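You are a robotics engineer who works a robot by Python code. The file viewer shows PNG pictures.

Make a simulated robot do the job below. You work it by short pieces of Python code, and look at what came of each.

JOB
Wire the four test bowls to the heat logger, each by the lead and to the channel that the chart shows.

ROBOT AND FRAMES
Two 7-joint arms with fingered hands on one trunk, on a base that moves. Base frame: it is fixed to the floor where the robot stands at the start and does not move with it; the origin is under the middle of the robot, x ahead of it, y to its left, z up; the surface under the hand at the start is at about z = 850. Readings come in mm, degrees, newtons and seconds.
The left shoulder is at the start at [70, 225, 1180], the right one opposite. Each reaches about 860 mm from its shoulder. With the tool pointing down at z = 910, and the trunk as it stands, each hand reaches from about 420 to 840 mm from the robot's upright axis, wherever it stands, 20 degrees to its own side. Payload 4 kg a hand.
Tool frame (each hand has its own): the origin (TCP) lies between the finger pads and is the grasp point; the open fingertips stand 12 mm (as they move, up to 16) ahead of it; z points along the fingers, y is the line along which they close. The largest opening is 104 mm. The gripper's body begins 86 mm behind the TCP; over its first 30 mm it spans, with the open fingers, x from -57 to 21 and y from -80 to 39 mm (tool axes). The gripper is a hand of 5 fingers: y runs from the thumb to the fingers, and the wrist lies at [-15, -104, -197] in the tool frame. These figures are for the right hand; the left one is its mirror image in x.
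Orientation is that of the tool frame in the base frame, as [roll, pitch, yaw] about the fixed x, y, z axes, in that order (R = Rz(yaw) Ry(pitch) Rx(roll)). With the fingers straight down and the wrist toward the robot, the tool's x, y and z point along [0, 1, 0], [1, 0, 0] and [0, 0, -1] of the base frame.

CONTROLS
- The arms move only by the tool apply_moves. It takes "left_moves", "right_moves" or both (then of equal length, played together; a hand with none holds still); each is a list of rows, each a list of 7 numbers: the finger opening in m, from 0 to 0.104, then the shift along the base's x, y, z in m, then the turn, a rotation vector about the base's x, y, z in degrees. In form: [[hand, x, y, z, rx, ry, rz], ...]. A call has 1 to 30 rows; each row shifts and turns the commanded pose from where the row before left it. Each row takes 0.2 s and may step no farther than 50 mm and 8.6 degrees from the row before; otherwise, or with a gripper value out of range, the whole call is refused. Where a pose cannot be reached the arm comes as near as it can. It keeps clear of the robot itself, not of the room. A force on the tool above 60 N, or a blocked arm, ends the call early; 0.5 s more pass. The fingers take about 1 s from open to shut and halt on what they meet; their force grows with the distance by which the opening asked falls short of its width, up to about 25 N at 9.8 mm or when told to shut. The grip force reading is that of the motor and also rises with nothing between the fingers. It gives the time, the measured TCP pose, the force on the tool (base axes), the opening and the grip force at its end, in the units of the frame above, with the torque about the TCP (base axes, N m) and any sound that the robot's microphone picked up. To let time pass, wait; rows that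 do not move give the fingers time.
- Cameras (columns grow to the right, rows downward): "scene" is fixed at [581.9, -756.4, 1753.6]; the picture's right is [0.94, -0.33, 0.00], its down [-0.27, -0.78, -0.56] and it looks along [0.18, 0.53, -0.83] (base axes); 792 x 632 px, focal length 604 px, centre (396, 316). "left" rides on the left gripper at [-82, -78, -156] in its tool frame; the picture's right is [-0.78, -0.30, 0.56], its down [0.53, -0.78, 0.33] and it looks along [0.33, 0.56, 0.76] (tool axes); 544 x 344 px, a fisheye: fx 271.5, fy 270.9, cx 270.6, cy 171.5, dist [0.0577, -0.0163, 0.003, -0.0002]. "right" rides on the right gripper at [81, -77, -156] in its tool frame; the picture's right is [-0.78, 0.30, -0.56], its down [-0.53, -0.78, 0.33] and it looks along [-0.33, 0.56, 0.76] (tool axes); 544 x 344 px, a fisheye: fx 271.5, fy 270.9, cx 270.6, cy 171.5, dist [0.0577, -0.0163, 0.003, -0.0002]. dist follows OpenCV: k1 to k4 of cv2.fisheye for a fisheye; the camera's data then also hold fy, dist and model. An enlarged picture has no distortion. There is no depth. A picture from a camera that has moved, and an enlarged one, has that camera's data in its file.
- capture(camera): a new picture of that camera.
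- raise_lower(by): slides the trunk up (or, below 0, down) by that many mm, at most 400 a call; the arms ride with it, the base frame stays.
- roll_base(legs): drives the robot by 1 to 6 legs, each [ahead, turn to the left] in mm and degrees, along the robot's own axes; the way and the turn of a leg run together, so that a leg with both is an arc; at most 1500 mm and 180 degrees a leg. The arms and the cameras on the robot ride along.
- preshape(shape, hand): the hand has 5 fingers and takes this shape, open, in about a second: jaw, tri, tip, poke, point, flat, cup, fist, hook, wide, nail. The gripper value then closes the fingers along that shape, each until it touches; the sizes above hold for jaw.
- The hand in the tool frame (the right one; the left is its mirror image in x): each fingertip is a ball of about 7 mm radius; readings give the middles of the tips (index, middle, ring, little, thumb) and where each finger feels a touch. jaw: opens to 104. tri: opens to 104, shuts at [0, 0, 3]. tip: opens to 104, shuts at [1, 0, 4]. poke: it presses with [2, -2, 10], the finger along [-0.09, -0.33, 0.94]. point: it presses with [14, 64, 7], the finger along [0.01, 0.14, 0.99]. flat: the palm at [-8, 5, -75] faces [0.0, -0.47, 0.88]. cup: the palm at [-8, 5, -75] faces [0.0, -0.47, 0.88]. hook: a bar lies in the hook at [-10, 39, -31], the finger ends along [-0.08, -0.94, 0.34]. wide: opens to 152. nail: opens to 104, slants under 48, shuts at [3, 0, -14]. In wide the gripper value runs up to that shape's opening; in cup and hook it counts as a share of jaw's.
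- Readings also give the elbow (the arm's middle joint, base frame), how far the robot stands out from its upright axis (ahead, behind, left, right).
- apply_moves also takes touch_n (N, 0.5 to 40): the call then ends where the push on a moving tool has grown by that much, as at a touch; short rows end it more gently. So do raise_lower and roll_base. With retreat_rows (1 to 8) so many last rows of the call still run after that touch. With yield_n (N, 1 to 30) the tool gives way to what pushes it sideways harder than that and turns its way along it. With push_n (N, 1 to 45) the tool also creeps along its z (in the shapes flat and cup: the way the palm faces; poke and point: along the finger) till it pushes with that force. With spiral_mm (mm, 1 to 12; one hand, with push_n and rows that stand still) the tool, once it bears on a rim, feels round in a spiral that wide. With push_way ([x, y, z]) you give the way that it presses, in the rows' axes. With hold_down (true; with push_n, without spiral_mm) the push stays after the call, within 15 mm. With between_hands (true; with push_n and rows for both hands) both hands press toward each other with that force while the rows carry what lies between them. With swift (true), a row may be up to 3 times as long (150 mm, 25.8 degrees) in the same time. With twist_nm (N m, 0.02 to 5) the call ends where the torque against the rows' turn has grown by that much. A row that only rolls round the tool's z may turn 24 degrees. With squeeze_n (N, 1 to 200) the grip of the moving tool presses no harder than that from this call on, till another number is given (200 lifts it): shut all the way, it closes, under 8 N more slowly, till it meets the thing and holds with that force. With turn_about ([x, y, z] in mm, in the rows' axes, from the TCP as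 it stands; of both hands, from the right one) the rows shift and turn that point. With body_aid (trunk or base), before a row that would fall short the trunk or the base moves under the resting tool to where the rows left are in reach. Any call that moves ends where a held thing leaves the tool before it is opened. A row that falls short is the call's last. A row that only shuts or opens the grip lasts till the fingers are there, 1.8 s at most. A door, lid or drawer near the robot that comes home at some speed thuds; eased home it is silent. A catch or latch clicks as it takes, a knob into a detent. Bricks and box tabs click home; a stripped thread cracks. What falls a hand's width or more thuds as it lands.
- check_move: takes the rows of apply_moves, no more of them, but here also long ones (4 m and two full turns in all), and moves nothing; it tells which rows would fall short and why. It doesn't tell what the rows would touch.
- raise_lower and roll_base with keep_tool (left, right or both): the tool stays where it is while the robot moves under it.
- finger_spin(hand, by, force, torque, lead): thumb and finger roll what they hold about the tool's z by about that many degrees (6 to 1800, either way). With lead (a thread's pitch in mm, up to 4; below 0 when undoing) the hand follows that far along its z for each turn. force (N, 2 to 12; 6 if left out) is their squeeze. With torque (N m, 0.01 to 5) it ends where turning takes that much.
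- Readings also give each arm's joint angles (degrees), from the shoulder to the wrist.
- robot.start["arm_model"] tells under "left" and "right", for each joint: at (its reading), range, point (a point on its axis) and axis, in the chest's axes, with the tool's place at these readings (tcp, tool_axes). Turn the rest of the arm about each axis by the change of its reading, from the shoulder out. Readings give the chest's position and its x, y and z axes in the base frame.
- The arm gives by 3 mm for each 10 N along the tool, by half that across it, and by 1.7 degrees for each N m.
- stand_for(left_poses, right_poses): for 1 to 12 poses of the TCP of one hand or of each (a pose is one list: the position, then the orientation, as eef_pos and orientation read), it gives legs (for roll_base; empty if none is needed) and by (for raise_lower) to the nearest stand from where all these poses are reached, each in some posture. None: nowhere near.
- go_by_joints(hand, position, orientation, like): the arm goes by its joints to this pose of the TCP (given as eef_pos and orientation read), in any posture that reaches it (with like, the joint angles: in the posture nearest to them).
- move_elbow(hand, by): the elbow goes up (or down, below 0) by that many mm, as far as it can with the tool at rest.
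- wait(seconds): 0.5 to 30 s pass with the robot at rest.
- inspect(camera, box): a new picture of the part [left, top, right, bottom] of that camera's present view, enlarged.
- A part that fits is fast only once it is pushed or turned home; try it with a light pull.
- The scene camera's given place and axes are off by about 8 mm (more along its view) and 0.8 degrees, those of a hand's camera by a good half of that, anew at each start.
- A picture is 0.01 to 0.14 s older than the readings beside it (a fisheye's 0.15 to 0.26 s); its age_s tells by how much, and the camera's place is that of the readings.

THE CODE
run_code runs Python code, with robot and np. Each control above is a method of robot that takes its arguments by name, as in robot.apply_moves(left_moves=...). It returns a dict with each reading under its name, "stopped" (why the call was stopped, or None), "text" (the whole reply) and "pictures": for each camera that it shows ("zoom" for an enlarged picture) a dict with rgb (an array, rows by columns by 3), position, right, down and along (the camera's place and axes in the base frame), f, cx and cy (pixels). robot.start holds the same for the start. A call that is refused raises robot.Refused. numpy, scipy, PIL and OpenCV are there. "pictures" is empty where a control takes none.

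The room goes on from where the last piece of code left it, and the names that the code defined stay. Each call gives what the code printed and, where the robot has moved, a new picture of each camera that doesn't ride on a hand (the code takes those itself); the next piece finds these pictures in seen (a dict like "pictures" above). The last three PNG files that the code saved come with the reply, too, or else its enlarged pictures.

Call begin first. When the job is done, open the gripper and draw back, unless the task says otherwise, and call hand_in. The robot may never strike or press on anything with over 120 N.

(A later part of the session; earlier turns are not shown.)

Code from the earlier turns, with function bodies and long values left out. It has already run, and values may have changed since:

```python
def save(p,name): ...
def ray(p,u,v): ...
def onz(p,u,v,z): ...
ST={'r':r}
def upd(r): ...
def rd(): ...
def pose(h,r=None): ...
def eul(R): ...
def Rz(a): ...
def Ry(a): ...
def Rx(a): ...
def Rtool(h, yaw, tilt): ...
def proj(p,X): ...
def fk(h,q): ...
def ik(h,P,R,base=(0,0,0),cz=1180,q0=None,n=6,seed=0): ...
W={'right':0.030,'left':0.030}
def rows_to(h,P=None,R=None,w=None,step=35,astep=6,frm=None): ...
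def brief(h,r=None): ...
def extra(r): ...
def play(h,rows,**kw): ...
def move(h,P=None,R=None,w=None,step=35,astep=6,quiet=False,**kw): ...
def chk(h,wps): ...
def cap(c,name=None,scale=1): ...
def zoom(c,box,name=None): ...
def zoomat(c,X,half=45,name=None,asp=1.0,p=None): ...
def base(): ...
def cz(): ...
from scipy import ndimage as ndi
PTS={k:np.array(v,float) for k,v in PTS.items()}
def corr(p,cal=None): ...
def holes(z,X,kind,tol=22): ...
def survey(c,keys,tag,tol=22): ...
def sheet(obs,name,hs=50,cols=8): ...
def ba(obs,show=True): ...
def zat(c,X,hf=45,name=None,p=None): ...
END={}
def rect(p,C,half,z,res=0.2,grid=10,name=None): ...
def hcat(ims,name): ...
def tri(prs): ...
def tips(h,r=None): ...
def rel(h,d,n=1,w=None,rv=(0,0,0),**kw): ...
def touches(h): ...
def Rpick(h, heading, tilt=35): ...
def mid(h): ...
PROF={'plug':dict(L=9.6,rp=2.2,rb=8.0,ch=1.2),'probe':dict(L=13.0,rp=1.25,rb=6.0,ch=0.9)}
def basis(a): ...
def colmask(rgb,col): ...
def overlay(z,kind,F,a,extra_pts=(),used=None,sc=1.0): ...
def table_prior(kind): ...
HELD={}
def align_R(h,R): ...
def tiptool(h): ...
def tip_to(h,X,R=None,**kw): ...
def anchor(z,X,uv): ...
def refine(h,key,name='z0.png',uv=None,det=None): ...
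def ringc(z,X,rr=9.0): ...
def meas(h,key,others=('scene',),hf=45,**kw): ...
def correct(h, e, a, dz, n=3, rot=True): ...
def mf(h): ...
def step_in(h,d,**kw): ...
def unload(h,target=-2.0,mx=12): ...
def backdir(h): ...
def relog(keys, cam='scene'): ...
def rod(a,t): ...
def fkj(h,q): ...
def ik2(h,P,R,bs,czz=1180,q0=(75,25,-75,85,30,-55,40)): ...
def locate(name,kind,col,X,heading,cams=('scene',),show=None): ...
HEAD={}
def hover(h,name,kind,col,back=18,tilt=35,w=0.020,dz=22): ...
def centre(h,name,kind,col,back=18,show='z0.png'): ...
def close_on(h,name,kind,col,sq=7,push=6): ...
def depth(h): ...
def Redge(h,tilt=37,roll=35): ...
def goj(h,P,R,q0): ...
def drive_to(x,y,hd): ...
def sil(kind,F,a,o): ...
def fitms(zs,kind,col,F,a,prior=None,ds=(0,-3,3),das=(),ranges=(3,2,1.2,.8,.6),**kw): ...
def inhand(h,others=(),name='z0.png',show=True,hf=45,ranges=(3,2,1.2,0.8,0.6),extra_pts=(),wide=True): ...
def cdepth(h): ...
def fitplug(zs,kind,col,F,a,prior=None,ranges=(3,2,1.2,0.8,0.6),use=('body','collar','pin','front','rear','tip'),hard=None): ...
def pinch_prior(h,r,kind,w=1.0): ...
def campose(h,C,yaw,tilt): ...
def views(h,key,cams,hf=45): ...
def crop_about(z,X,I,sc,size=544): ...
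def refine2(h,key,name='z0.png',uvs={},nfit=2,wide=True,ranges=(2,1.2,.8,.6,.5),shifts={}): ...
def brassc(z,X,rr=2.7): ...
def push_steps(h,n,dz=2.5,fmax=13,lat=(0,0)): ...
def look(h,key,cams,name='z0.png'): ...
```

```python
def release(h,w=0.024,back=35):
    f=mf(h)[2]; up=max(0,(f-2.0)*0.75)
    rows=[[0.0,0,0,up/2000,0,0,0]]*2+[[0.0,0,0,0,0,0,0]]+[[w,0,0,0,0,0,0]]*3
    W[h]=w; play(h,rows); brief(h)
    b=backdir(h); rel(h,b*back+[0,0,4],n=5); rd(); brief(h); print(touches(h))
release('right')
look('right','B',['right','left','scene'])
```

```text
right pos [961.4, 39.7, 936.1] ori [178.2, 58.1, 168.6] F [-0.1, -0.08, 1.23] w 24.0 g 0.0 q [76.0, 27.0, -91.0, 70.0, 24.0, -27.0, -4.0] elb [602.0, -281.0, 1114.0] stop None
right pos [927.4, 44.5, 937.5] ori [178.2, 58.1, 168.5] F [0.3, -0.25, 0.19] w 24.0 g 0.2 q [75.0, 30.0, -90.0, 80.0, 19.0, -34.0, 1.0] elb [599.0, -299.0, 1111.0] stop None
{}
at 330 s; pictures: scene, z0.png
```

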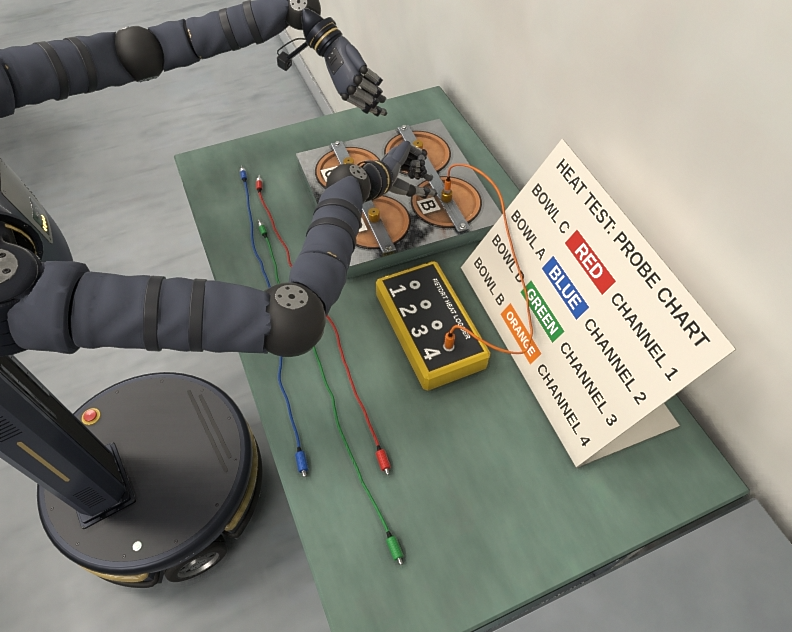

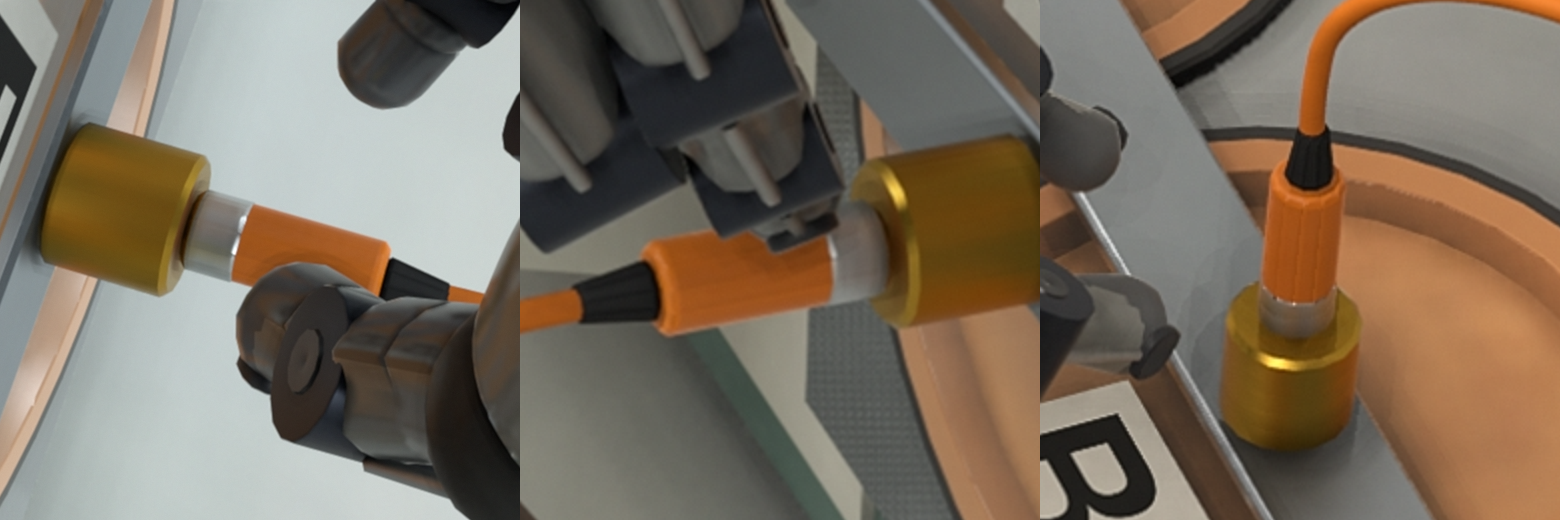

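```python
b=backdir('right'); rel('right',b*30+[0,0,60],n=4)
move('left',(700,400,1120),Rtool('left',-40,30),step=45,astep=8,quiet=True)
move('left',(620,400,1120),Rtool('left',10,0),step=45,astep=8,quiet=True)
move('right',(680,-230,1130),Rtool('right',90,45),step=45,astep=8,quiet=True)
brief('left'); brief('right'); print(ST['r']['stands out'])
drive_to(141,-243,-20); brief('left'); brief('right')
```

```text
right pos [682.3, -232.5, 1131.6] ori [179.9, 45.0, 179.9] F [-0.2, -0.5, 0.3] w 24.0 g 0.1 q [106.0, 96.0, -82.0, 130.0, 102.0, -53.0, -57.0] elb [349.0, -543.0, 1175.0] stop None
   err 3.8 0.1
left pos [619.7, 400.2, 1119.5] ori [-179.9, 0.1, 100.1] F [0.5, -0.3, -0.3] w 23.3 g 0.1 q [83.0, 63.0, -55.0, 110.0, 73.0, -90.0, 39.0] elb [281.0, 539.0, 1170.0] stop None
right pos [682.3, -232.5, 1131.6] ori [179.9, 45.0, 179.9] F [-0.2, -0.5, 0.3] w 24.0 g 0.1 q [106.0, 96.0, -82.0, 130.0, 102.0, -53.0, -57.0] elb [349.0, -543.0, 1175.0] stop None
[579.0, 270.0, 590.0, 622.0]
(146.6, -245.7, -19.4) None
left pos [750.3, -139.4, 1118.0] ori [-180.0, 0.3, 67.4] F [0.5, 0.3, 0.3] w 23.3 g 0.0 q [83.0, 63.0, -55.0, 110.0, 72.0, -90.0, 39.0] elb [536.0, 159.0, 1168.0] stop None
right pos [458.8, -705.7, 1131.6] ori [179.7, 44.9, 147.0] F [0.2, -0.2, -0.2] w 24.0 g 0.0 q [105.0, 96.0, -82.0, 130.0, 102.0, -53.0, -57.0] elb [10.0, -788.0, 1175.0] stop None
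at 348 s; pictures: scene
```

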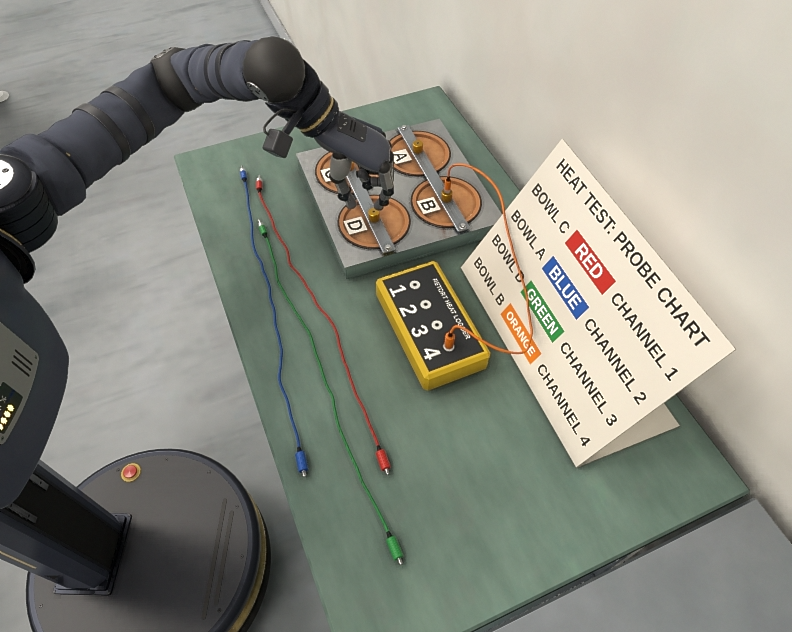

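```python
def locate(name,kind,col,X,heading,cams=('scene',),show=None):
    zs=[zat(c,X,52 if c=='scene' else 45) for c in cams]
    a=np.array([np.cos(np.radians(heading)),np.sin(np.radians(heading)),0]); F=np.r_[X[:2],850+PROF[kind]['rb']]+15*a
    F,a,used=fitms(zs,kind,col,F,a,table_prior(kind),ds=(0,-3,3),das=[((0,0,1),12),((0,0,1),-12)],ranges=(5,3,2,1.2,.8,.6))
    END[name]=F-15*a; HEAD[name]=np.degrees(np.arctan2(a[1],a[0])); print(name,END[name],round(HEAD[name],1),[int(u.sum()) for u in used])
    ims=[overlay(z,kind,F,a,(),u) for z,u in zip(zs,used)]
    ims=[i if z['cam']!='scene' else i.crop((246,166,546,466)) for i,z in zip(ims,zs)]
    if show: hcat(ims,show)
    return F,a,ims
def descend(h,name,kind,col,back=19,push=8):
    d,F,a=centre(h,name,kind,col,back,show='z1.png')
    rel(h,d*0.9+[0,0,-12],n=3); rd()
    d,F,a=centre(h,name,kind,col,back,show='z1.png')
    if np.linalg.norm(d)>0.8: rel(h,d*0.8,n=1)
    rel(h,(0,0,-16),n=8,touch_n=2)
    rel(h,(0,0,0),n=7,push_n=push,push_way=[0,0,-1]); brief(h); print(touches(h))
    return centre(h,name,kind,col,back)
locate('rPl','plug','r',END['rPl'],HEAD['rPl'])
move('left',(700,-330,1030),Rtool('left',-5,-25),quiet=True)
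hover('left','rPl','plug','r',back=19,w=0.025,dz=25); brief('left')
d,F,a=descend('left','rPl','plug','r')
```

```text
rPl [ 684.68 -422.16  857.27] -88.9 [51]
left pos [682.9, -416.5, 888.1] ori [-179.9, 34.9, 91.1] F [0.49, -0.27, 0.05] w 23.3 g 0.1 q [52.0, 32.0, -70.0, 110.0, 19.0, -70.0, 108.0] elb [559.0, 16.0, 1005.0] stop None
rPl [ 684.49 -423.79  857.23] -89.2 [38]
offset [ 1.5 -1.4  0. ] z 888.1
rPl [ 685.71 -422.35  857.22] -88.8 [35]
offset [-0.    0.44  0.  ] z 876.2
  >> stopped in row 8 (left hand): the force on the tool changed by as much as was asked; the commanded pose now lies on the row's line, as far along as the tool got
STOPPED stopped in row 8 (left hand): the force on the tool changed by as much as was asked; the commanded pose now lies on the row's line, as far along as the tool got
left pos [684.6, -416.9, 862.5] ori [180.0, 35.4, 91.3] F [-0.01, 1.31, 6.69] w 25.2 g 0.2 q [50.0, 32.0, -71.0, 108.0, 16.0, -66.0, 109.0] elb [552.0, 15.0, 995.0] stop None
{'left_touch': [[5.2, 20.1, 10.7], None, None, None, [5.2, -21.7, 11.4]]}
rPl [ 686.91 -422.91  857.25] -89.0 [49]
offset [ 2.19 -0.1   0.  ] z 862.5
at 358 s; pictures: scene, z1.png, z0.png
```

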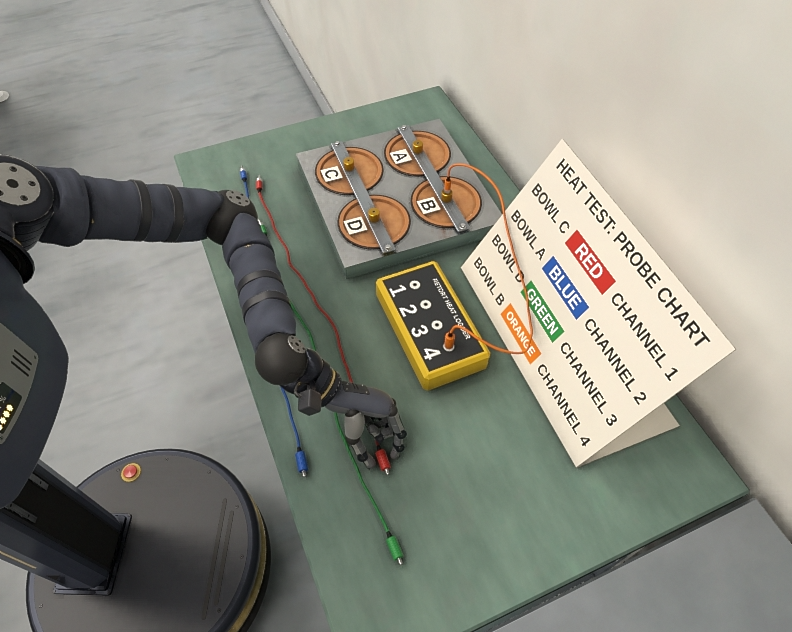

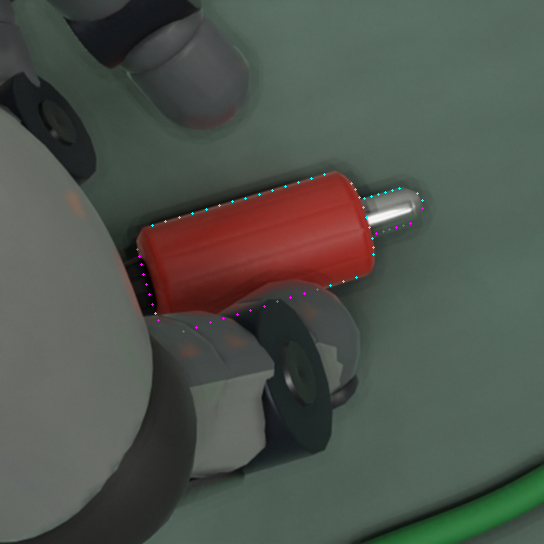

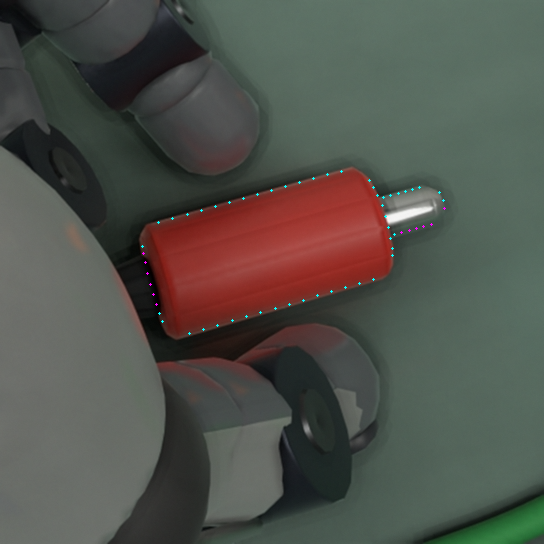

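```python
def grab(h,name,kind,col,push=8,others=('scene',)):
    rel(h,(0,0,0),n=5,w=0.0,push_n=push,push_way=[0,0,-1],squeeze_n=12); brief(h)
    F,a,ims=locate(name,kind,col,END[name],HEAD[name],cams=(h,))
    p,R=pose(h); HELD[h]=dict(kind=kind,col=col,F=R.T@(F-p),a=R.T@a); depth(h); cdepth(h)
    rel(h,(0,0,24),n=4); cdepth(h)
    rel(h,(0,0,0),n=4,squeeze_n=200); cdepth(h)
    inhand(h,others)
grab('left','rPl','plug','r')
```

```text
left pos [685.0, -417.8, 861.4] ori [179.8, 35.4, 91.2] F [-0.33, 0.54, 7.65] w 9.9 g 11.7 q [50.0, 32.0, -71.0, 108.0, 16.0, -66.0, 109.0] elb [552.0, 15.0, 996.0] stop None
rPl [ 686.83 -422.04  857.25] -87.6 [35]
depth of axis beyond TCP 4.15 grip from front 17.4
contacts [[0.0, 7.7, 5.6], None, None, None, [-0.4, -8.6, 4.8]] [4.6, 3.7] g 11.7 w 9.9
contacts [[0.2, 7.2, 4.3], None, None, None, [-0.4, -7.5, 4.7]] [3.6, 3.6] g 5.3 w 7.9
contacts [[0.5, 7.1, 4.6], None, None, None, [-0.9, -6.9, 3.6]] [4.0, 2.4] g 11.1 w 7.5
in hand F [-15.97  -0.97  13.59] a [-0.87 -0.02  0.5 ] tilt 30.0 | world tip [ 685.02 -446.96  880.57] a [ 0.   -1.    0.09] [34, 36]
depth of axis beyond TCP 3.79 grip from front 19.0
at 362 s; pictures: scene, z0.png
```

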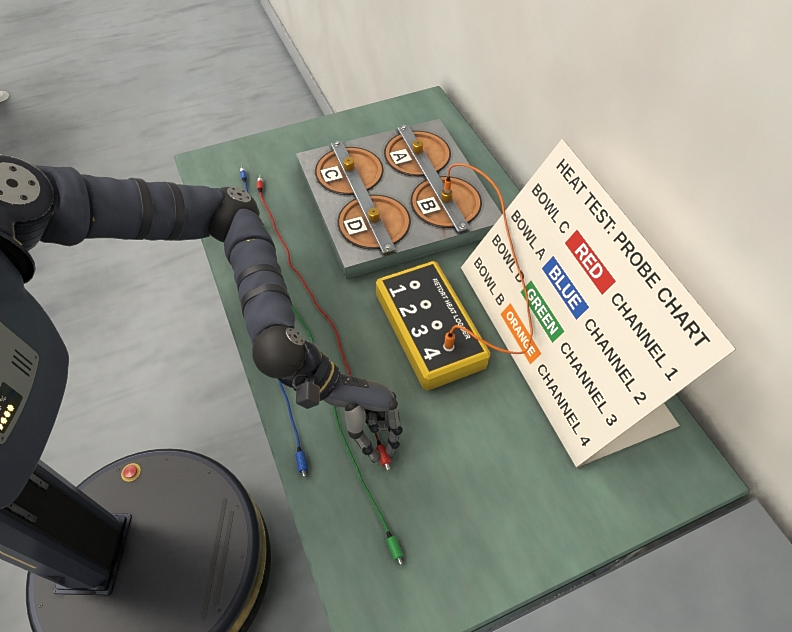

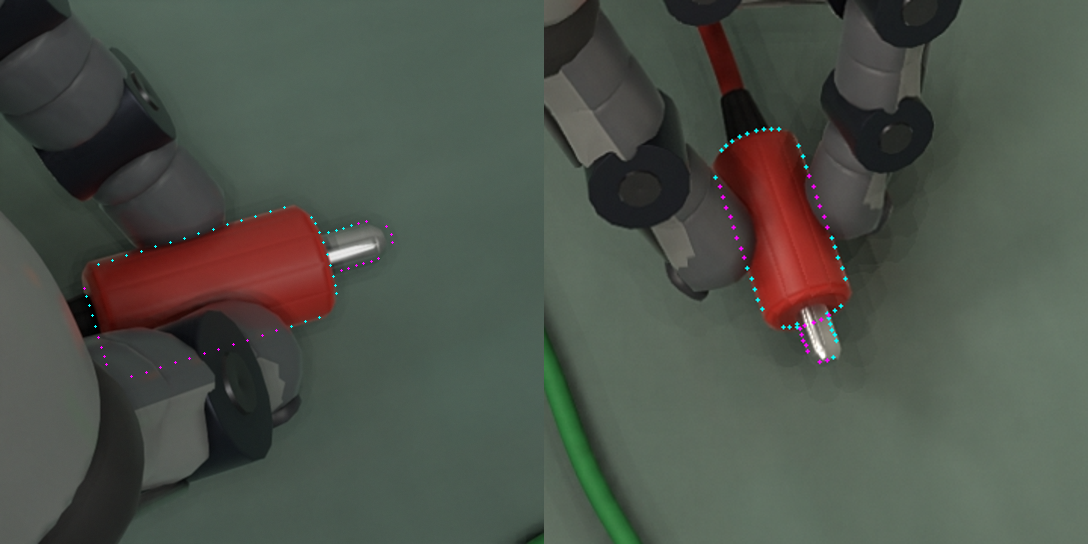

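```python
PROF['plug']['L']=9.2
for yaw,C in [(110,(700,-560,1010)),(120,(700,-560,1010)),(120,(720,-600,1010)),(130,(720,-600,1010))]:
    P,R=campose('right',C,yaw,50); m,q,pts=ik2('right',P,R,base(),cz(),q0=ST['r']['right_joint angles']); print(yaw,P,round(m),q.round(0),pts[3].round(0))
wp=[((700,-390,1000),Rtool('left',-5,-20)),((770,-300,1070),Rtool('left',-30,25)),((820,-190,1040),Rtool('left',-60,58))]
chk('left',wp)
for P,R in wp:
    move('left',P,R,step=25,astep=6,quiet=True); cdepth('left')
rd(); inhand('left')
```

```text
110 [ 835.02 -428.38  972.16] 31 [  74.    8.  -63.   42.  113.  -62. -129.] [ 430. -613. 1098.]
120 [ 810.11 -406.94  972.16] 30 [  74.    7.  -62.   42.  115.  -70. -135.] [ 432. -607. 1097.]
120 [ 830.11 -446.94  972.16] 15 [  79.   -1.  -58.   17.  115.  -80. -148.] [ 452. -569. 1128.]
130 [ 801.86 -430.14  972.16] 16 [  79.   -1.  -58.   18.  116.  -87. -153.] [ 452. -569. 1126.]
CHECK every row is in reach
left fingertips at the last pose, as now bent (base frame): [[828.0, -199.0, 1037.0], [779.0, -212.0, 1077.0], [782.0, -209.0, 1095.0], [782.0, -206.0, 1108.0], [815.0, -180.0, 1036.0]]
contacts [[-0.7, 6.8, 5.8], None, None, None, [-1.4, -6.7, 3.5]] [4.7, 2.3] g 11.5 w 7.5
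left pos [767.7, -299.7, 1068.0] ori [-179.6, -25.2, 60.0] F [0.9, 0.2, -0.3] w 7.5 g 11.5 q [90.0, 32.0, -77.0, 100.0, 48.0, -98.0, 41.0] elb [613.0, -9.0, 1183.0] stop None
   err 3.1 0.4
contacts [[-1.1, 6.2, 5.4], None, None, None, [-0.5, -7.2, 5.2]] [4.1, 4.3] g 11.5 w 7.5
contacts [[-1.0, 7.0, 4.3], None, None, None, [-3.1, -6.8, 5.1]] [3.2, 2.9] g 10.9 w 7.0
in hand F [-15.02   0.79  15.49] a [-0.88  0.02  0.48] tilt 29.0 | world tip [ 824.28 -187.89 1009.85] a [-0.04 -0.05 -1.  ] [40]
depth of axis beyond TCP 6.27 grip from front 19.1
at 370 s; pictures: scene, z0.png
```

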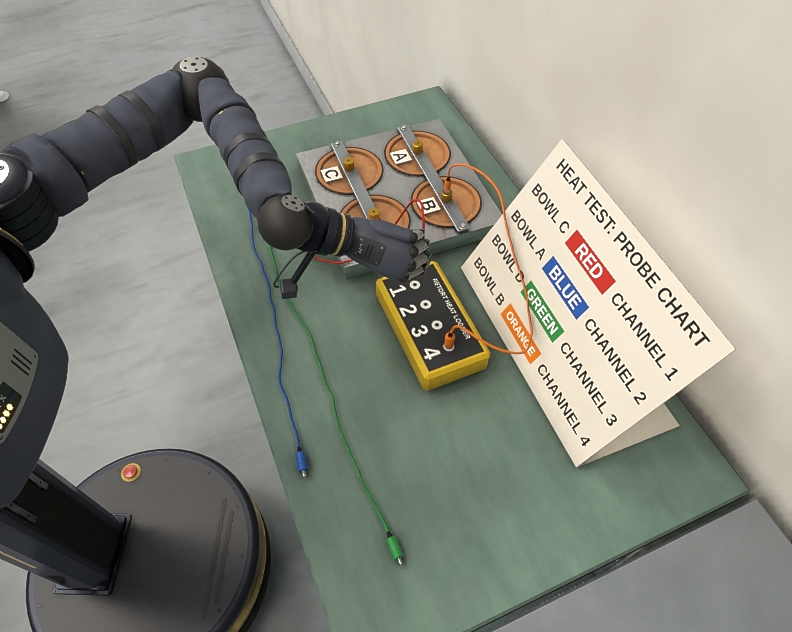

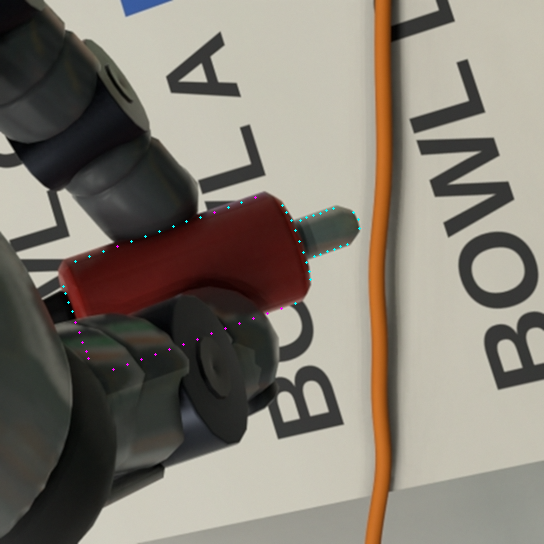

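```python
P,R=campose('right',(700,-560,1015),115,50)
chk('right',[(P+[-120,-120,90],Rtool('right',90,50)),(P,R)])
move('right',P+[-120,-120,90],Rtool('right',90,50),step=45,astep=8,quiet=True); move('right',P,R,step=40,astep=8)
tip_to('left',PTS['1']+[0,0,40],step=15,quiet=True)
tip_to('left',PTS['1']+[0,0,8],step=8,quiet=True); rd(); cdepth('left')
views('left','1',['left','right']); e,a=refine2('left','1')
```

```text
CHECK every row is in reach
right fingertips at the last pose, as now bent (base frame): [[817.0, -398.0, 974.0], [797.0, -432.0, 1013.0], [801.0, -434.0, 1031.0], [804.0, -434.0, 1044.0], [834.0, -435.0, 974.0]]
right pos [822.7, -416.2, 980.4] ori [-180.0, 50.1, -154.7] F [-0.2, 0.0, 0.0] w 24.0 g 0.0 q [78.0, 7.0, -72.0, 39.0, 124.0, -64.0, -136.0] elb [433.0, -610.0, 1122.0] stop None
   err 3.4 0.3
contacts [[-3.3, 6.0, 4.8], None, None, None, [-3.9, -6.0, 5.2]] [2.6, 2.7] g 11.3 w 7.8
anchor left [345.9 242.5] 72.6 [ 0.02 -0.67 -0.25]
anchor right [239.7 270.1] 70.7 [ 0.66 -0.8  -2.11]
tip-hole [ 0.33 -1.84  7.08] a [-0.   -0.05 -1.  ] [39, 30]
depth of axis beyond TCP 6.98 grip from front 19.8
at 380 s; pictures: scene, z0.png
```

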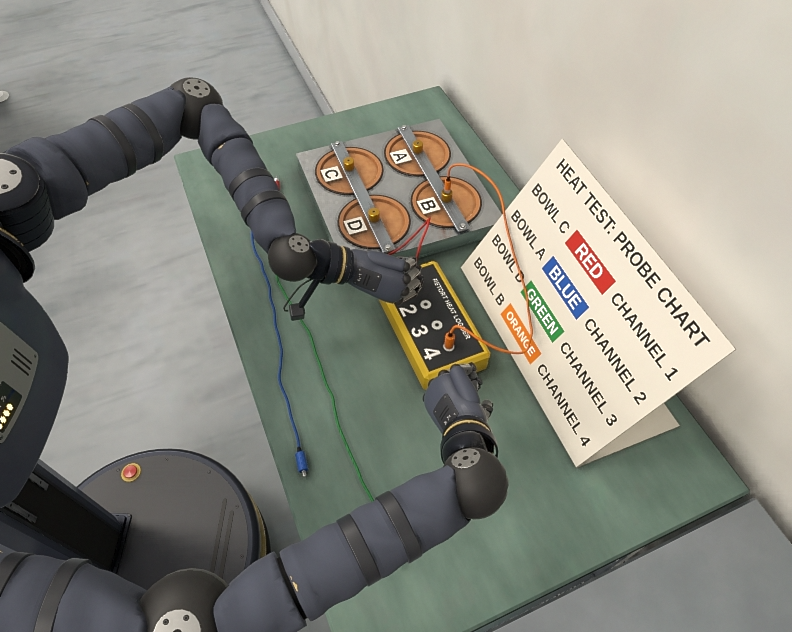

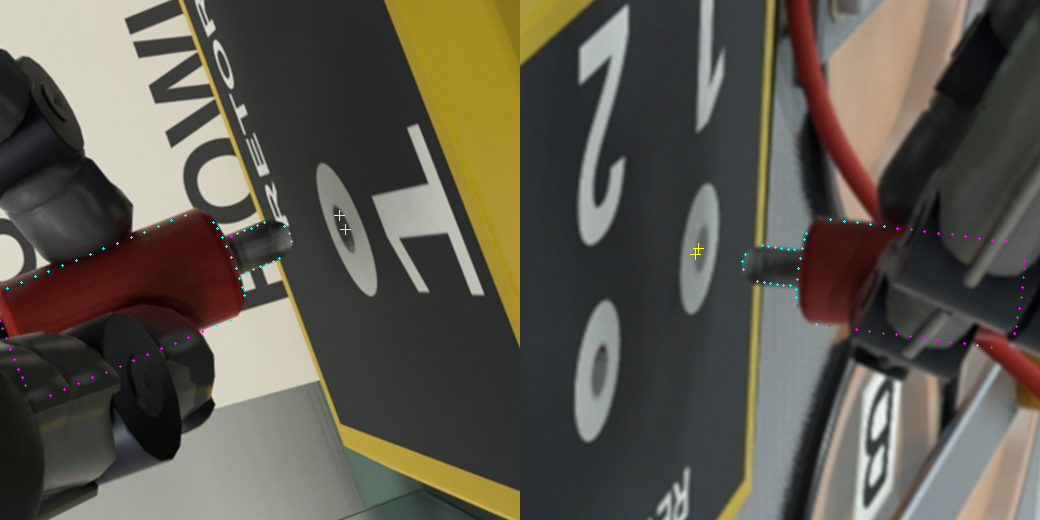

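```python
correct('left',e,a,-(e[2]-2.5)); rd(); brief('left')
views('left','1',['left','right']); e,a=refine2('left','1')
```

```text
left pos [826.7, -152.4, 931.9] ori [-172.1, -62.5, 23.1] F [-0.2, -0.13, -0.13] w 7.8 g 11.6 q [74.0, 58.0, -96.0, 114.0, 4.0, -65.0, 20.0] elb [549.0, 139.0, 1123.0] stop None
anchor left [328.9 237. ] 59.1 [ 0.23 -0.41  0.85]
anchor right [252.1 275.4] 60.8 [ 0.79 -0.84 -2.09]
tip-hole [-0.49  1.37  2.91] a [-0.01  0.07 -1.  ] [37, 24]
depth of axis beyond TCP 5.89 grip from front 19.8
at 382 s; pictures: scene, z0.png
```

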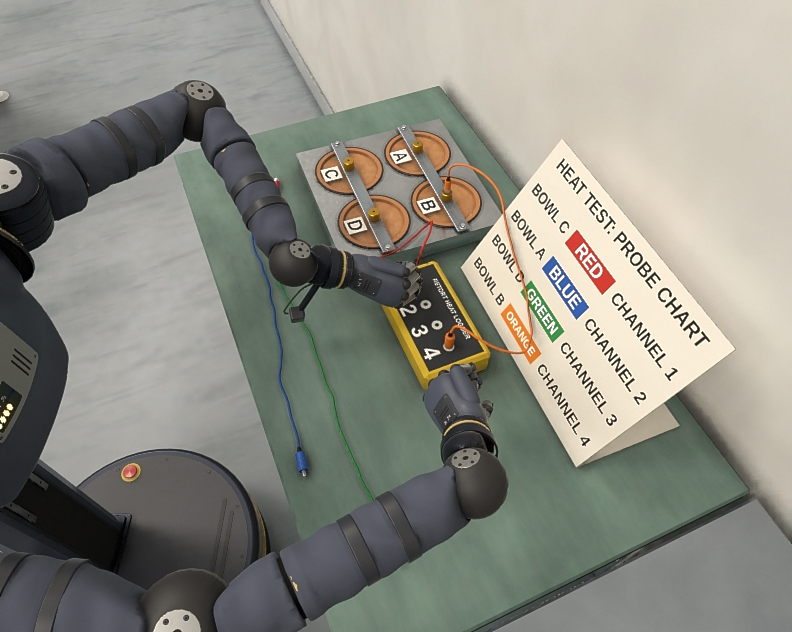

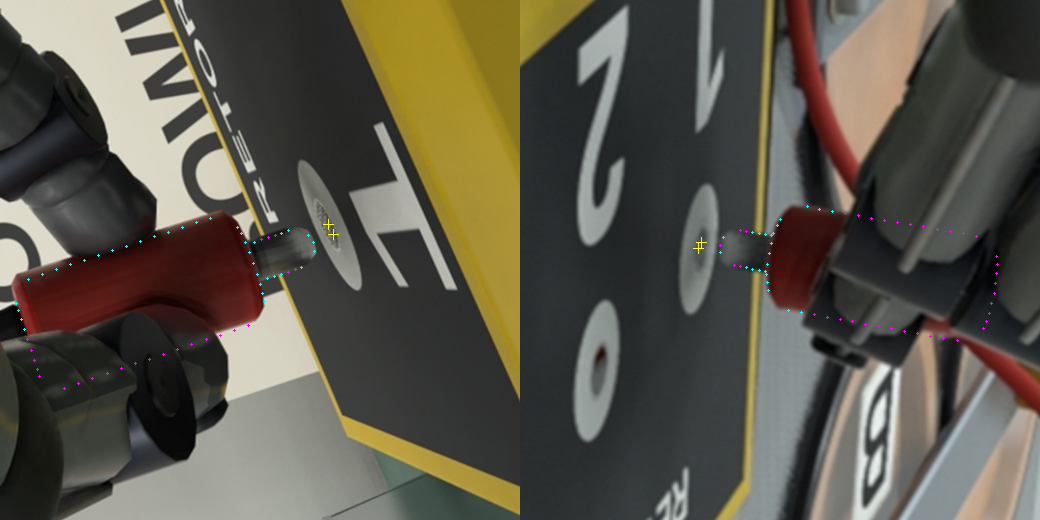

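```python
a2=np.array([a[0],0.06,-1]); a2/=np.linalg.norm(a2)
correct('left',e,a2,-0.5); rd(); brief('left')
views('left','1',['left','right']); e,a=refine2('left','1')
```

```text
left pos [826.1, -151.8, 931.7] ori [-178.8, -61.1, 29.1] F [-0.02, -0.25, -0.37] w 7.8 g 11.5 q [72.0, 60.0, -95.0, 114.0, 2.0, -63.0, 23.0] elb [544.0, 144.0, 1122.0] stop None
anchor left [324.1 242.3] 54.2 [ 0.14 -0.58  0.32]
anchor right [252.1 275.9] 51.0 [ 0.66 -0.8  -2.11]
tip-hole [-0.14 -0.54  2.03] a [-0.01 -0.02 -1.  ] [41, 29]
depth of axis beyond TCP 7.0 grip from front 19.5
at 384 s; pictures: scene, z0.png
```

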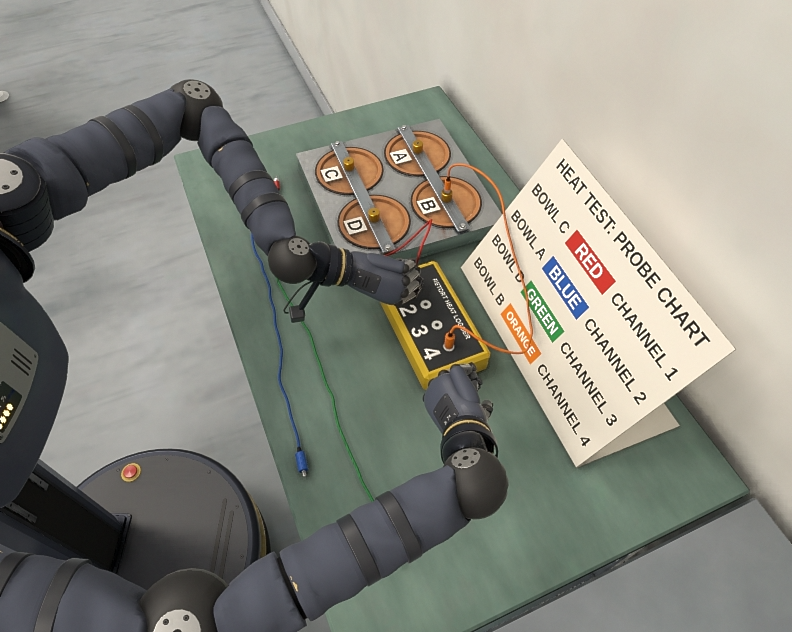

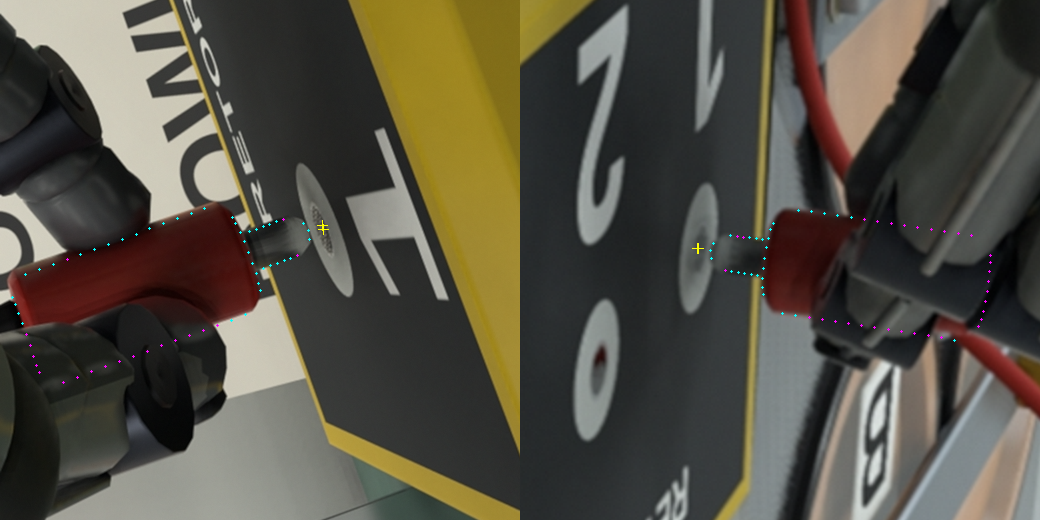

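```python
rel('left',(-e[0],-e[1],-0.5),n=1)
rel('left',(0,0,-7),n=7,touch_n=3); rd(); brief('left'); cdepth('left')
fw=-backdir('left')
push_steps('left',2,lat=fw[:2]*0.3); cdepth('left')
look('left','1',['left','right'])
```

```text
>> stopped in row 7 (left hand): the force on the tool changed by as much as was asked; the commanded pose now lies on the row's line, as far along as the tool got
STOPPED stopped in row 7 (left hand): the force on the tool changed by as much as was asked; the commanded pose now lies on the row's line, as far along as the tool got
left pos [826.1, -151.5, 926.1] ori [-178.9, -61.2, 29.2] F [-0.12, -0.13, -0.15] w 0.1 g 25.0 q [72.0, 59.0, -95.0, 114.0, 1.0, -63.0, 23.0] elb [544.0, 140.0, 1120.0] stop None
contacts None [] g 25.0 w 0.1
z [ 826.6 -150.   924.4] F [-0.04 -0.01 -0.14] w 0.1 g 24.7
z [ 826.6 -149.9  922.3] F [-0.3   0.11  0.24] w 0.1 g 25.1
contacts None [] g 25.1 w 0.1
at 390 s; pictures: scene, z0.png
```

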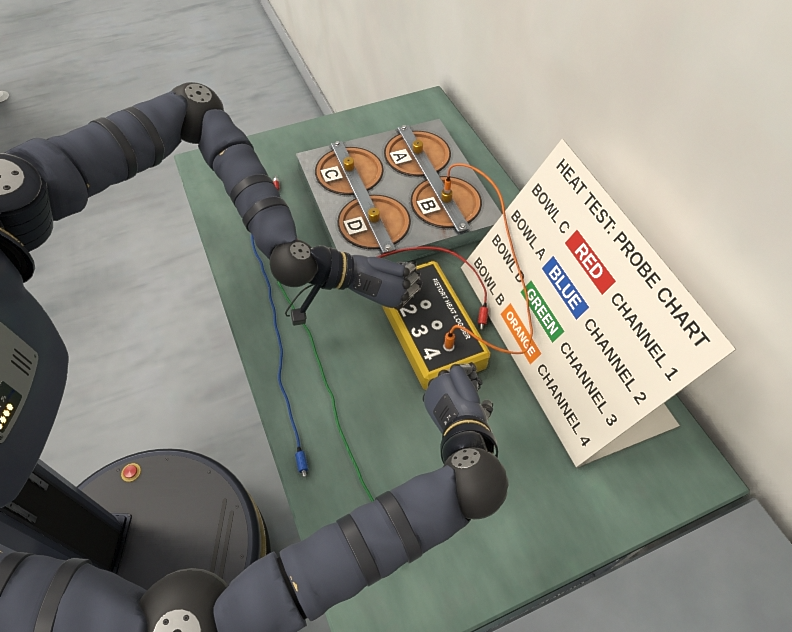

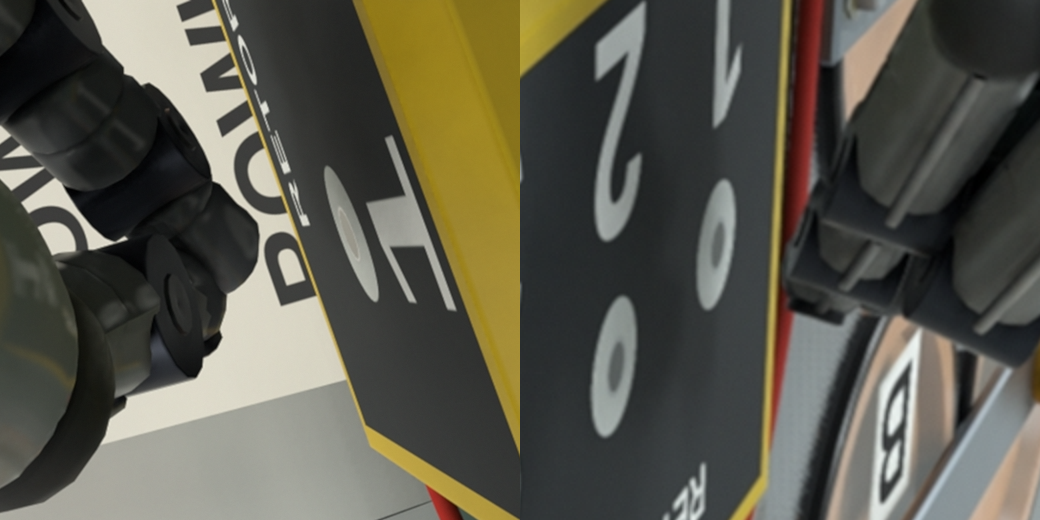

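```python
rel('left',backdir('left')*30+[0,0,40],n=3,w=0.024)
move('left',(740,-60,1120),Rtool('left',-30,10),step=40,astep=7,quiet=True); rd()
relog('123')
zoom('scene',[300,190,540,380],'z0.png')
pl=cap('left','left.png',2)
```

```text
1 [ 831.61 -147.93] [-0.    0.02]
2 [ 835.21 -193.85] [ 0.06 -0.04]
3 [ 838.76 -239.74] [ 0.02 -0.02]
turn 0.01 {'1': [831.6, -148.0, 899.6], '2': [835.2, -193.8, 899.6], '3': [838.8, -239.7, 899.6], '4': [842.3, -285.6, 899.6]}
at 394 s; pictures: scene, z0.png, left.png
```

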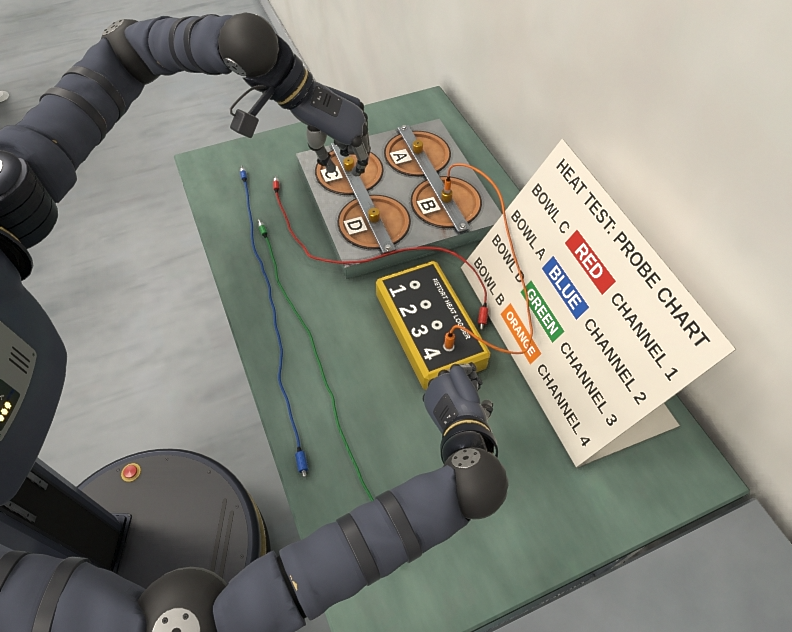

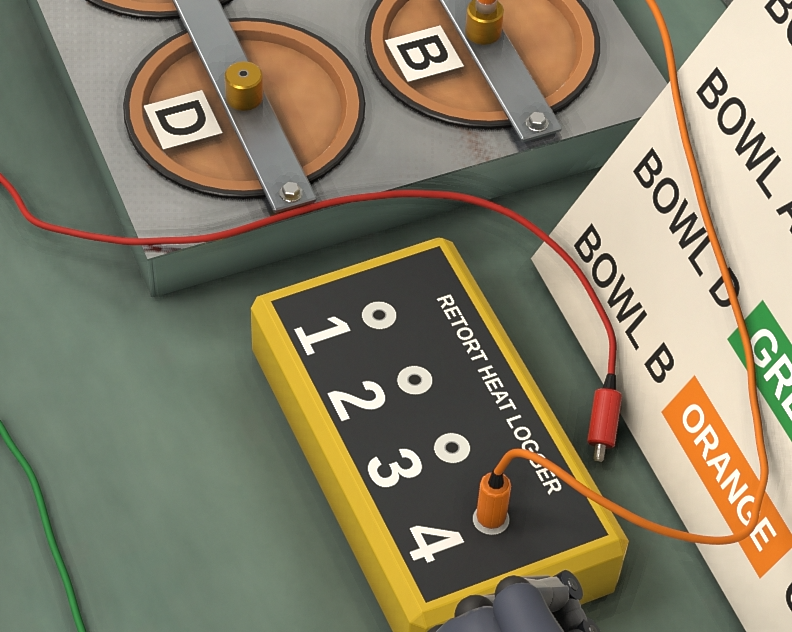

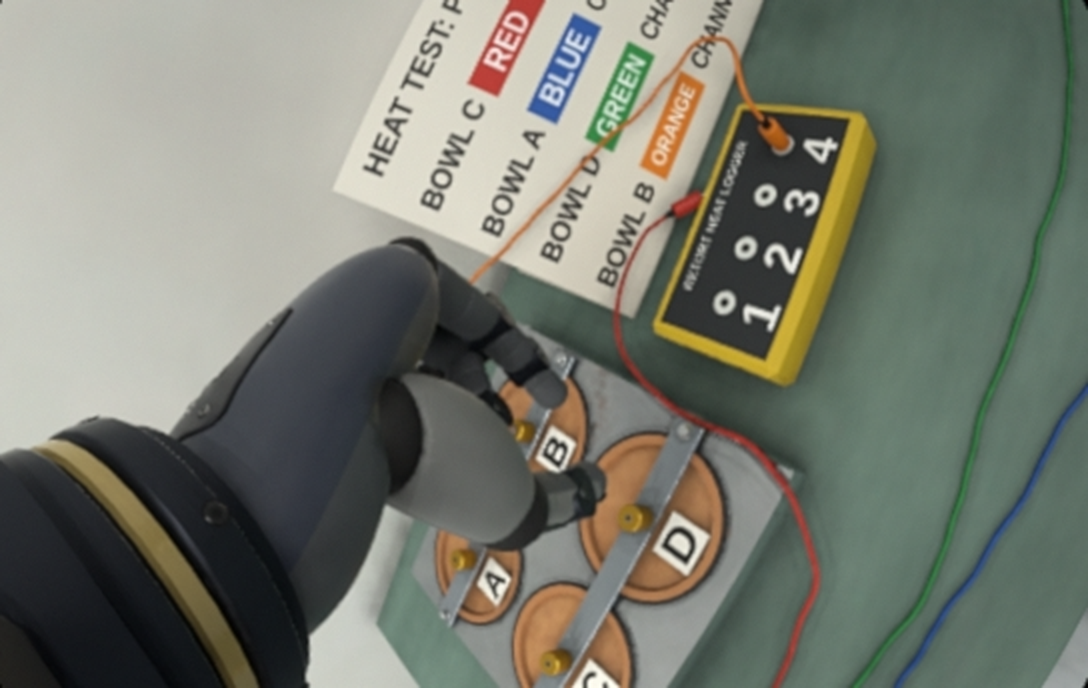

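```python
def cable3d(zA,zB,col,zr=(848,1010),n=40):
    mA=colmask(zA['rgb'],col); mB=colmask(zB['rgb'],col)
    dA=ndi.distance_transform_edt(mA); dB=ndi.gaussian_filter(ndi.distance_transform_edt(mB),1.0)
    ridge=(dA>=ndi.maximum_filter(dA,3)-0.3)&(dA>1.4); ys,xs=np.nonzero(ridge); pts=[]; cA=corr(zA); cB=corr(zB); taken=[]
    for u,v in zip(xs,ys):
        if any(abs(u-a)+abs(v-b)<n for a,b in taken): continue
        taken.append((u,v)); o,d=ray(cA,u+.5,v+.5); zz=np.arange(zr[0],zr[1],.4); X=o+np.outer((zz-o[2])/d[2],d); q=proj(cB,X)-.5
        s=ndi.map_coordinates(dB,[q[:,1],q[:,0]],order=1); 
        if s.max()>1.0:
            w=np.where(s>0.7*s.max(),s,0); j=np.argmax(s); w[np.abs(zz-zz[j])>12]=0; pts.append(np.r_[(X*w[:,None]).sum(0)/w.sum(),(w>0).sum()*.4])
    return np.array(pts)
zs_=zoom('scene',[385,215,515,335]); zl_=zoom('left',[285,85,385,225]); zr_=zat('right',[910,-120,890],60)
hcat([zl_,zr_],'z0.png')
pts=cable3d(zs_,zl_,'r',n=30); print(pts[np.argsort(-pts[:,1])].round(0))
```

```text
[[ 833.  -55.  887.    2.]
 [ 843.  -55.  886.    3.]
 [ 815.  -56.  887.    3.]
 [ 822.  -56.  892.    3.]
 [ 853.  -57.  887.    4.]
 [ 806.  -57.  888.    3.]
 [ 862.  -58.  887.    4.]
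 [ 797.  -59.  889.    2.]
 [ 873.  -60.  887.    3.]
 [ 787.  -61.  890.    3.]
 [ 884.  -62.  884.    4.]
 [ 894.  -65.  884.    4.]
 [ 903.  -68.  883.    4.]
 [ 912.  -71.  880.    5.]
 [ 920.  -75.  878.    7.]
 [ 927.  -79.  876.    8.]
 [ 951.  -82.  853.   10.]
 [ 934.  -83.  873.   10.]
 [ 942.  -84.  864.   10.]
 [ 937. -122.  896.   11.]
 [ 941. -127.  893.    9.]
 [ 945. -133.  890.    7.]
 [ 949. -140.  887.    6.]
 [ 951. -147.  885.    5.]
 [ 952. -155.  884.    5.]
 [ 953. -164.  883.    5.]
 [ 953. -172.  882.    4.]
 [ 953. -180.  880.    4.]
 [ 953. -188.  878.    3.]
 [ 949. -198.  874.    3.]
 [ 938. -218.  867.    7.]
 [ 934. -225.  864.    7.]
 [ 934. -237.  854.    7.]]
at 394 s; pictures: z0.png
```

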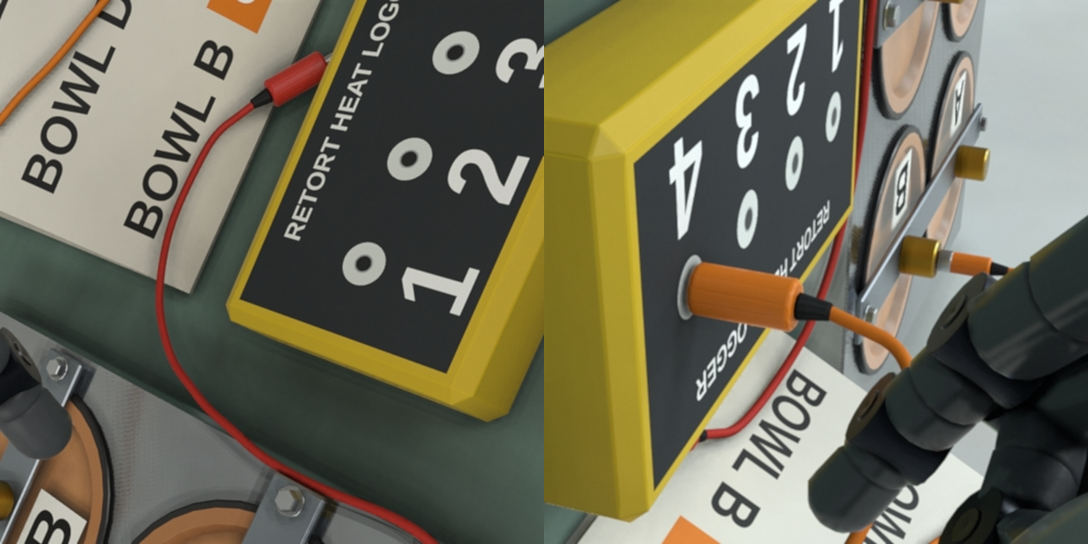

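```python
pts=cable3d(zs_,zr_,'r',n=30,zr=(860,905)); print(pts[np.argsort(-pts[:,1])].round(0))
Gc=np.array([920,-78,883.]); R=Rtool('left',40,0)
print(ik2('left',Gc,R,base(),cz(),q0=ST['r']['left_joint angles'])[:2])
upd(robot.preshape(shape='tri',hand='left'))
chk('left',[(Gc+[-60,0,170],Rtool('left',30,0)),(Gc+[0,0,40],R),(Gc,R),((860,-80,1130),Rtool('left',30,0)),((760,-130,1150),Rtool('left',10,0))])
```

```text
[[ 822.  -54.  890.    2.]
 [ 831.  -59.  891.    2.]
 [ 842.  -59.  891.    2.]
 [ 814.  -59.  891.    2.]
 [ 851.  -60.  891.    2.]
 [ 861.  -62.  891.    2.]
 [ 871.  -64.  892.    1.]
 [ 909.  -78.  888.    2.]
 [ 917.  -82.  888.    2.]
 [ 923.  -88.  887.    2.]
 [ 929.  -94.  887.    2.]
 [ 941. -114.  885.    2.]
 [ 945. -121.  884.    2.]
 [ 948. -128.  883.    2.]
 [ 951. -136.  882.    2.]
 [ 952. -144.  881.    2.]
 [ 953. -153.  881.    2.]
 [ 954. -162.  880.    2.]
 [ 954. -170.  880.    2.]
 [ 954. -178.  878.    2.]
 [ 954. -187.  875.    5.]
 [ 950. -197.  873.    3.]]
(np.float64(35.74933668099651), array([ 76.13,  42.94, -84.66,  66.05,  45.  , -79.25,  88.84]))
CHECK every row is in reach
left fingertips at the last pose, as now bent (base frame): [[816.0, -127.0, 1146.0], [814.0, -110.0, 1145.0], [746.0, -106.0, 1204.0], [743.0, -95.0, 1211.0], [700.0, -140.0, 1148.0]]
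at 396 s; pictures: scene
```

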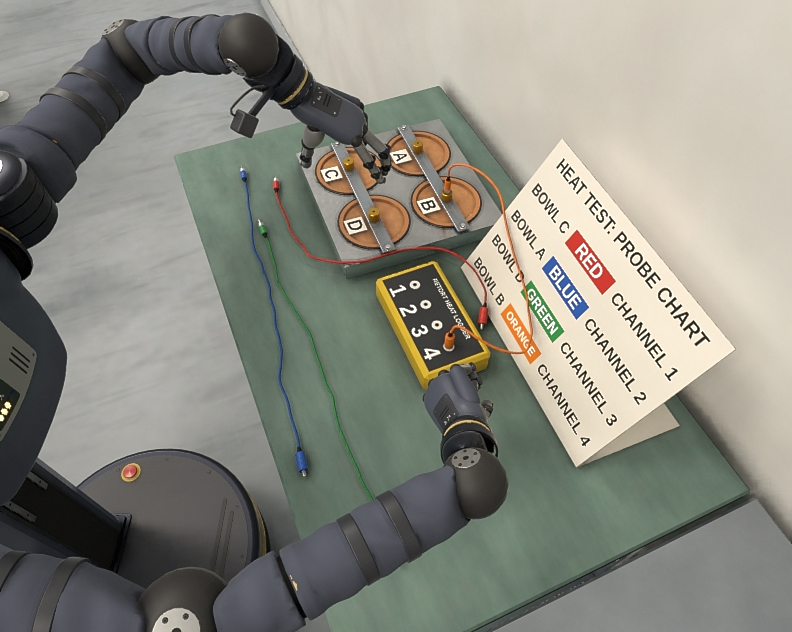

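```python
Gc=np.array([922,-83,885.]); R=Rtool('left',44,0)
move('left',Gc+[-60,0,170],Rtool('left',30,0),w=0.018,step=40,astep=7,quiet=True)
move('left',Gc+[0,0,80],R,quiet=True); move('left',Gc+[0,0,25],R,step=12,touch_n=2); rd()
zl_=zat('left',Gc,45); zr_=zat('right',Gc,45); zs2=zat('scene',Gc,52)
pts=cable3d(zl_,zs_,'r',n=40,zr=(870,900)); print(pts[np.argsort(-pts[:,1])].round(1))
hcat([overlay(z,None,None,None,[Gc]) for z in (zl_,zr_)],'z0.png'); print(tips('left'))
```

```text
left pos [925.0, -82.6, 965.4] ori [179.9, -0.4, 133.7] F [1.1, -0.1, -0.2] w 18.0 g 0.0 q [80.0, 42.0, -75.0, 66.0, 43.0, -92.0, 84.0] elb [598.0, 52.0, 1142.0] stop None
   err 3.1 0.5
left pos [918.2, -83.1, 910.4] ori [-179.9, -0.1, 134.2] F [-0.1, -0.5, 0.3] w 18.0 g 0.1 q [76.0, 42.0, -78.0, 66.0, 43.0, -87.0, 89.0] elb [592.0, 53.0, 1120.0] stop None
   err 3.8 0.2
[[ 908.2  -67.3  879.2    7.6]
 [ 911.8  -71.   880.6    6.4]
 [ 915.1  -75.4  882.4    6.8]
 [ 918.3  -80.1  884.4    6.8]
 [ 921.6  -83.2  884.8    6. ]
 [ 924.7  -86.   884.4    6. ]
 [ 927.8  -88.8  883.8    5.6]
 [ 930.8  -92.3  883.8    5.6]
 [ 933.4  -95.5  883.2    5.2]
 [ 936.1  -99.2  882.8    5.2]
 [ 938.4 -103.2  882.6    5.6]
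 [ 940.6 -107.5  882.6    5.6]
 [ 942.6 -111.5  882.2    5.6]
 [ 944.8 -115.8  881.6    5.2]]
[[934.49 -77.97 906.16]
 [923.28 -65.43 906.69]
 [896.21 -69.72 965.35]
 [887.21 -62.17 972.28]
 [906.19 -94.47 907.73]]
at 405 s; pictures: scene, z0.png
```

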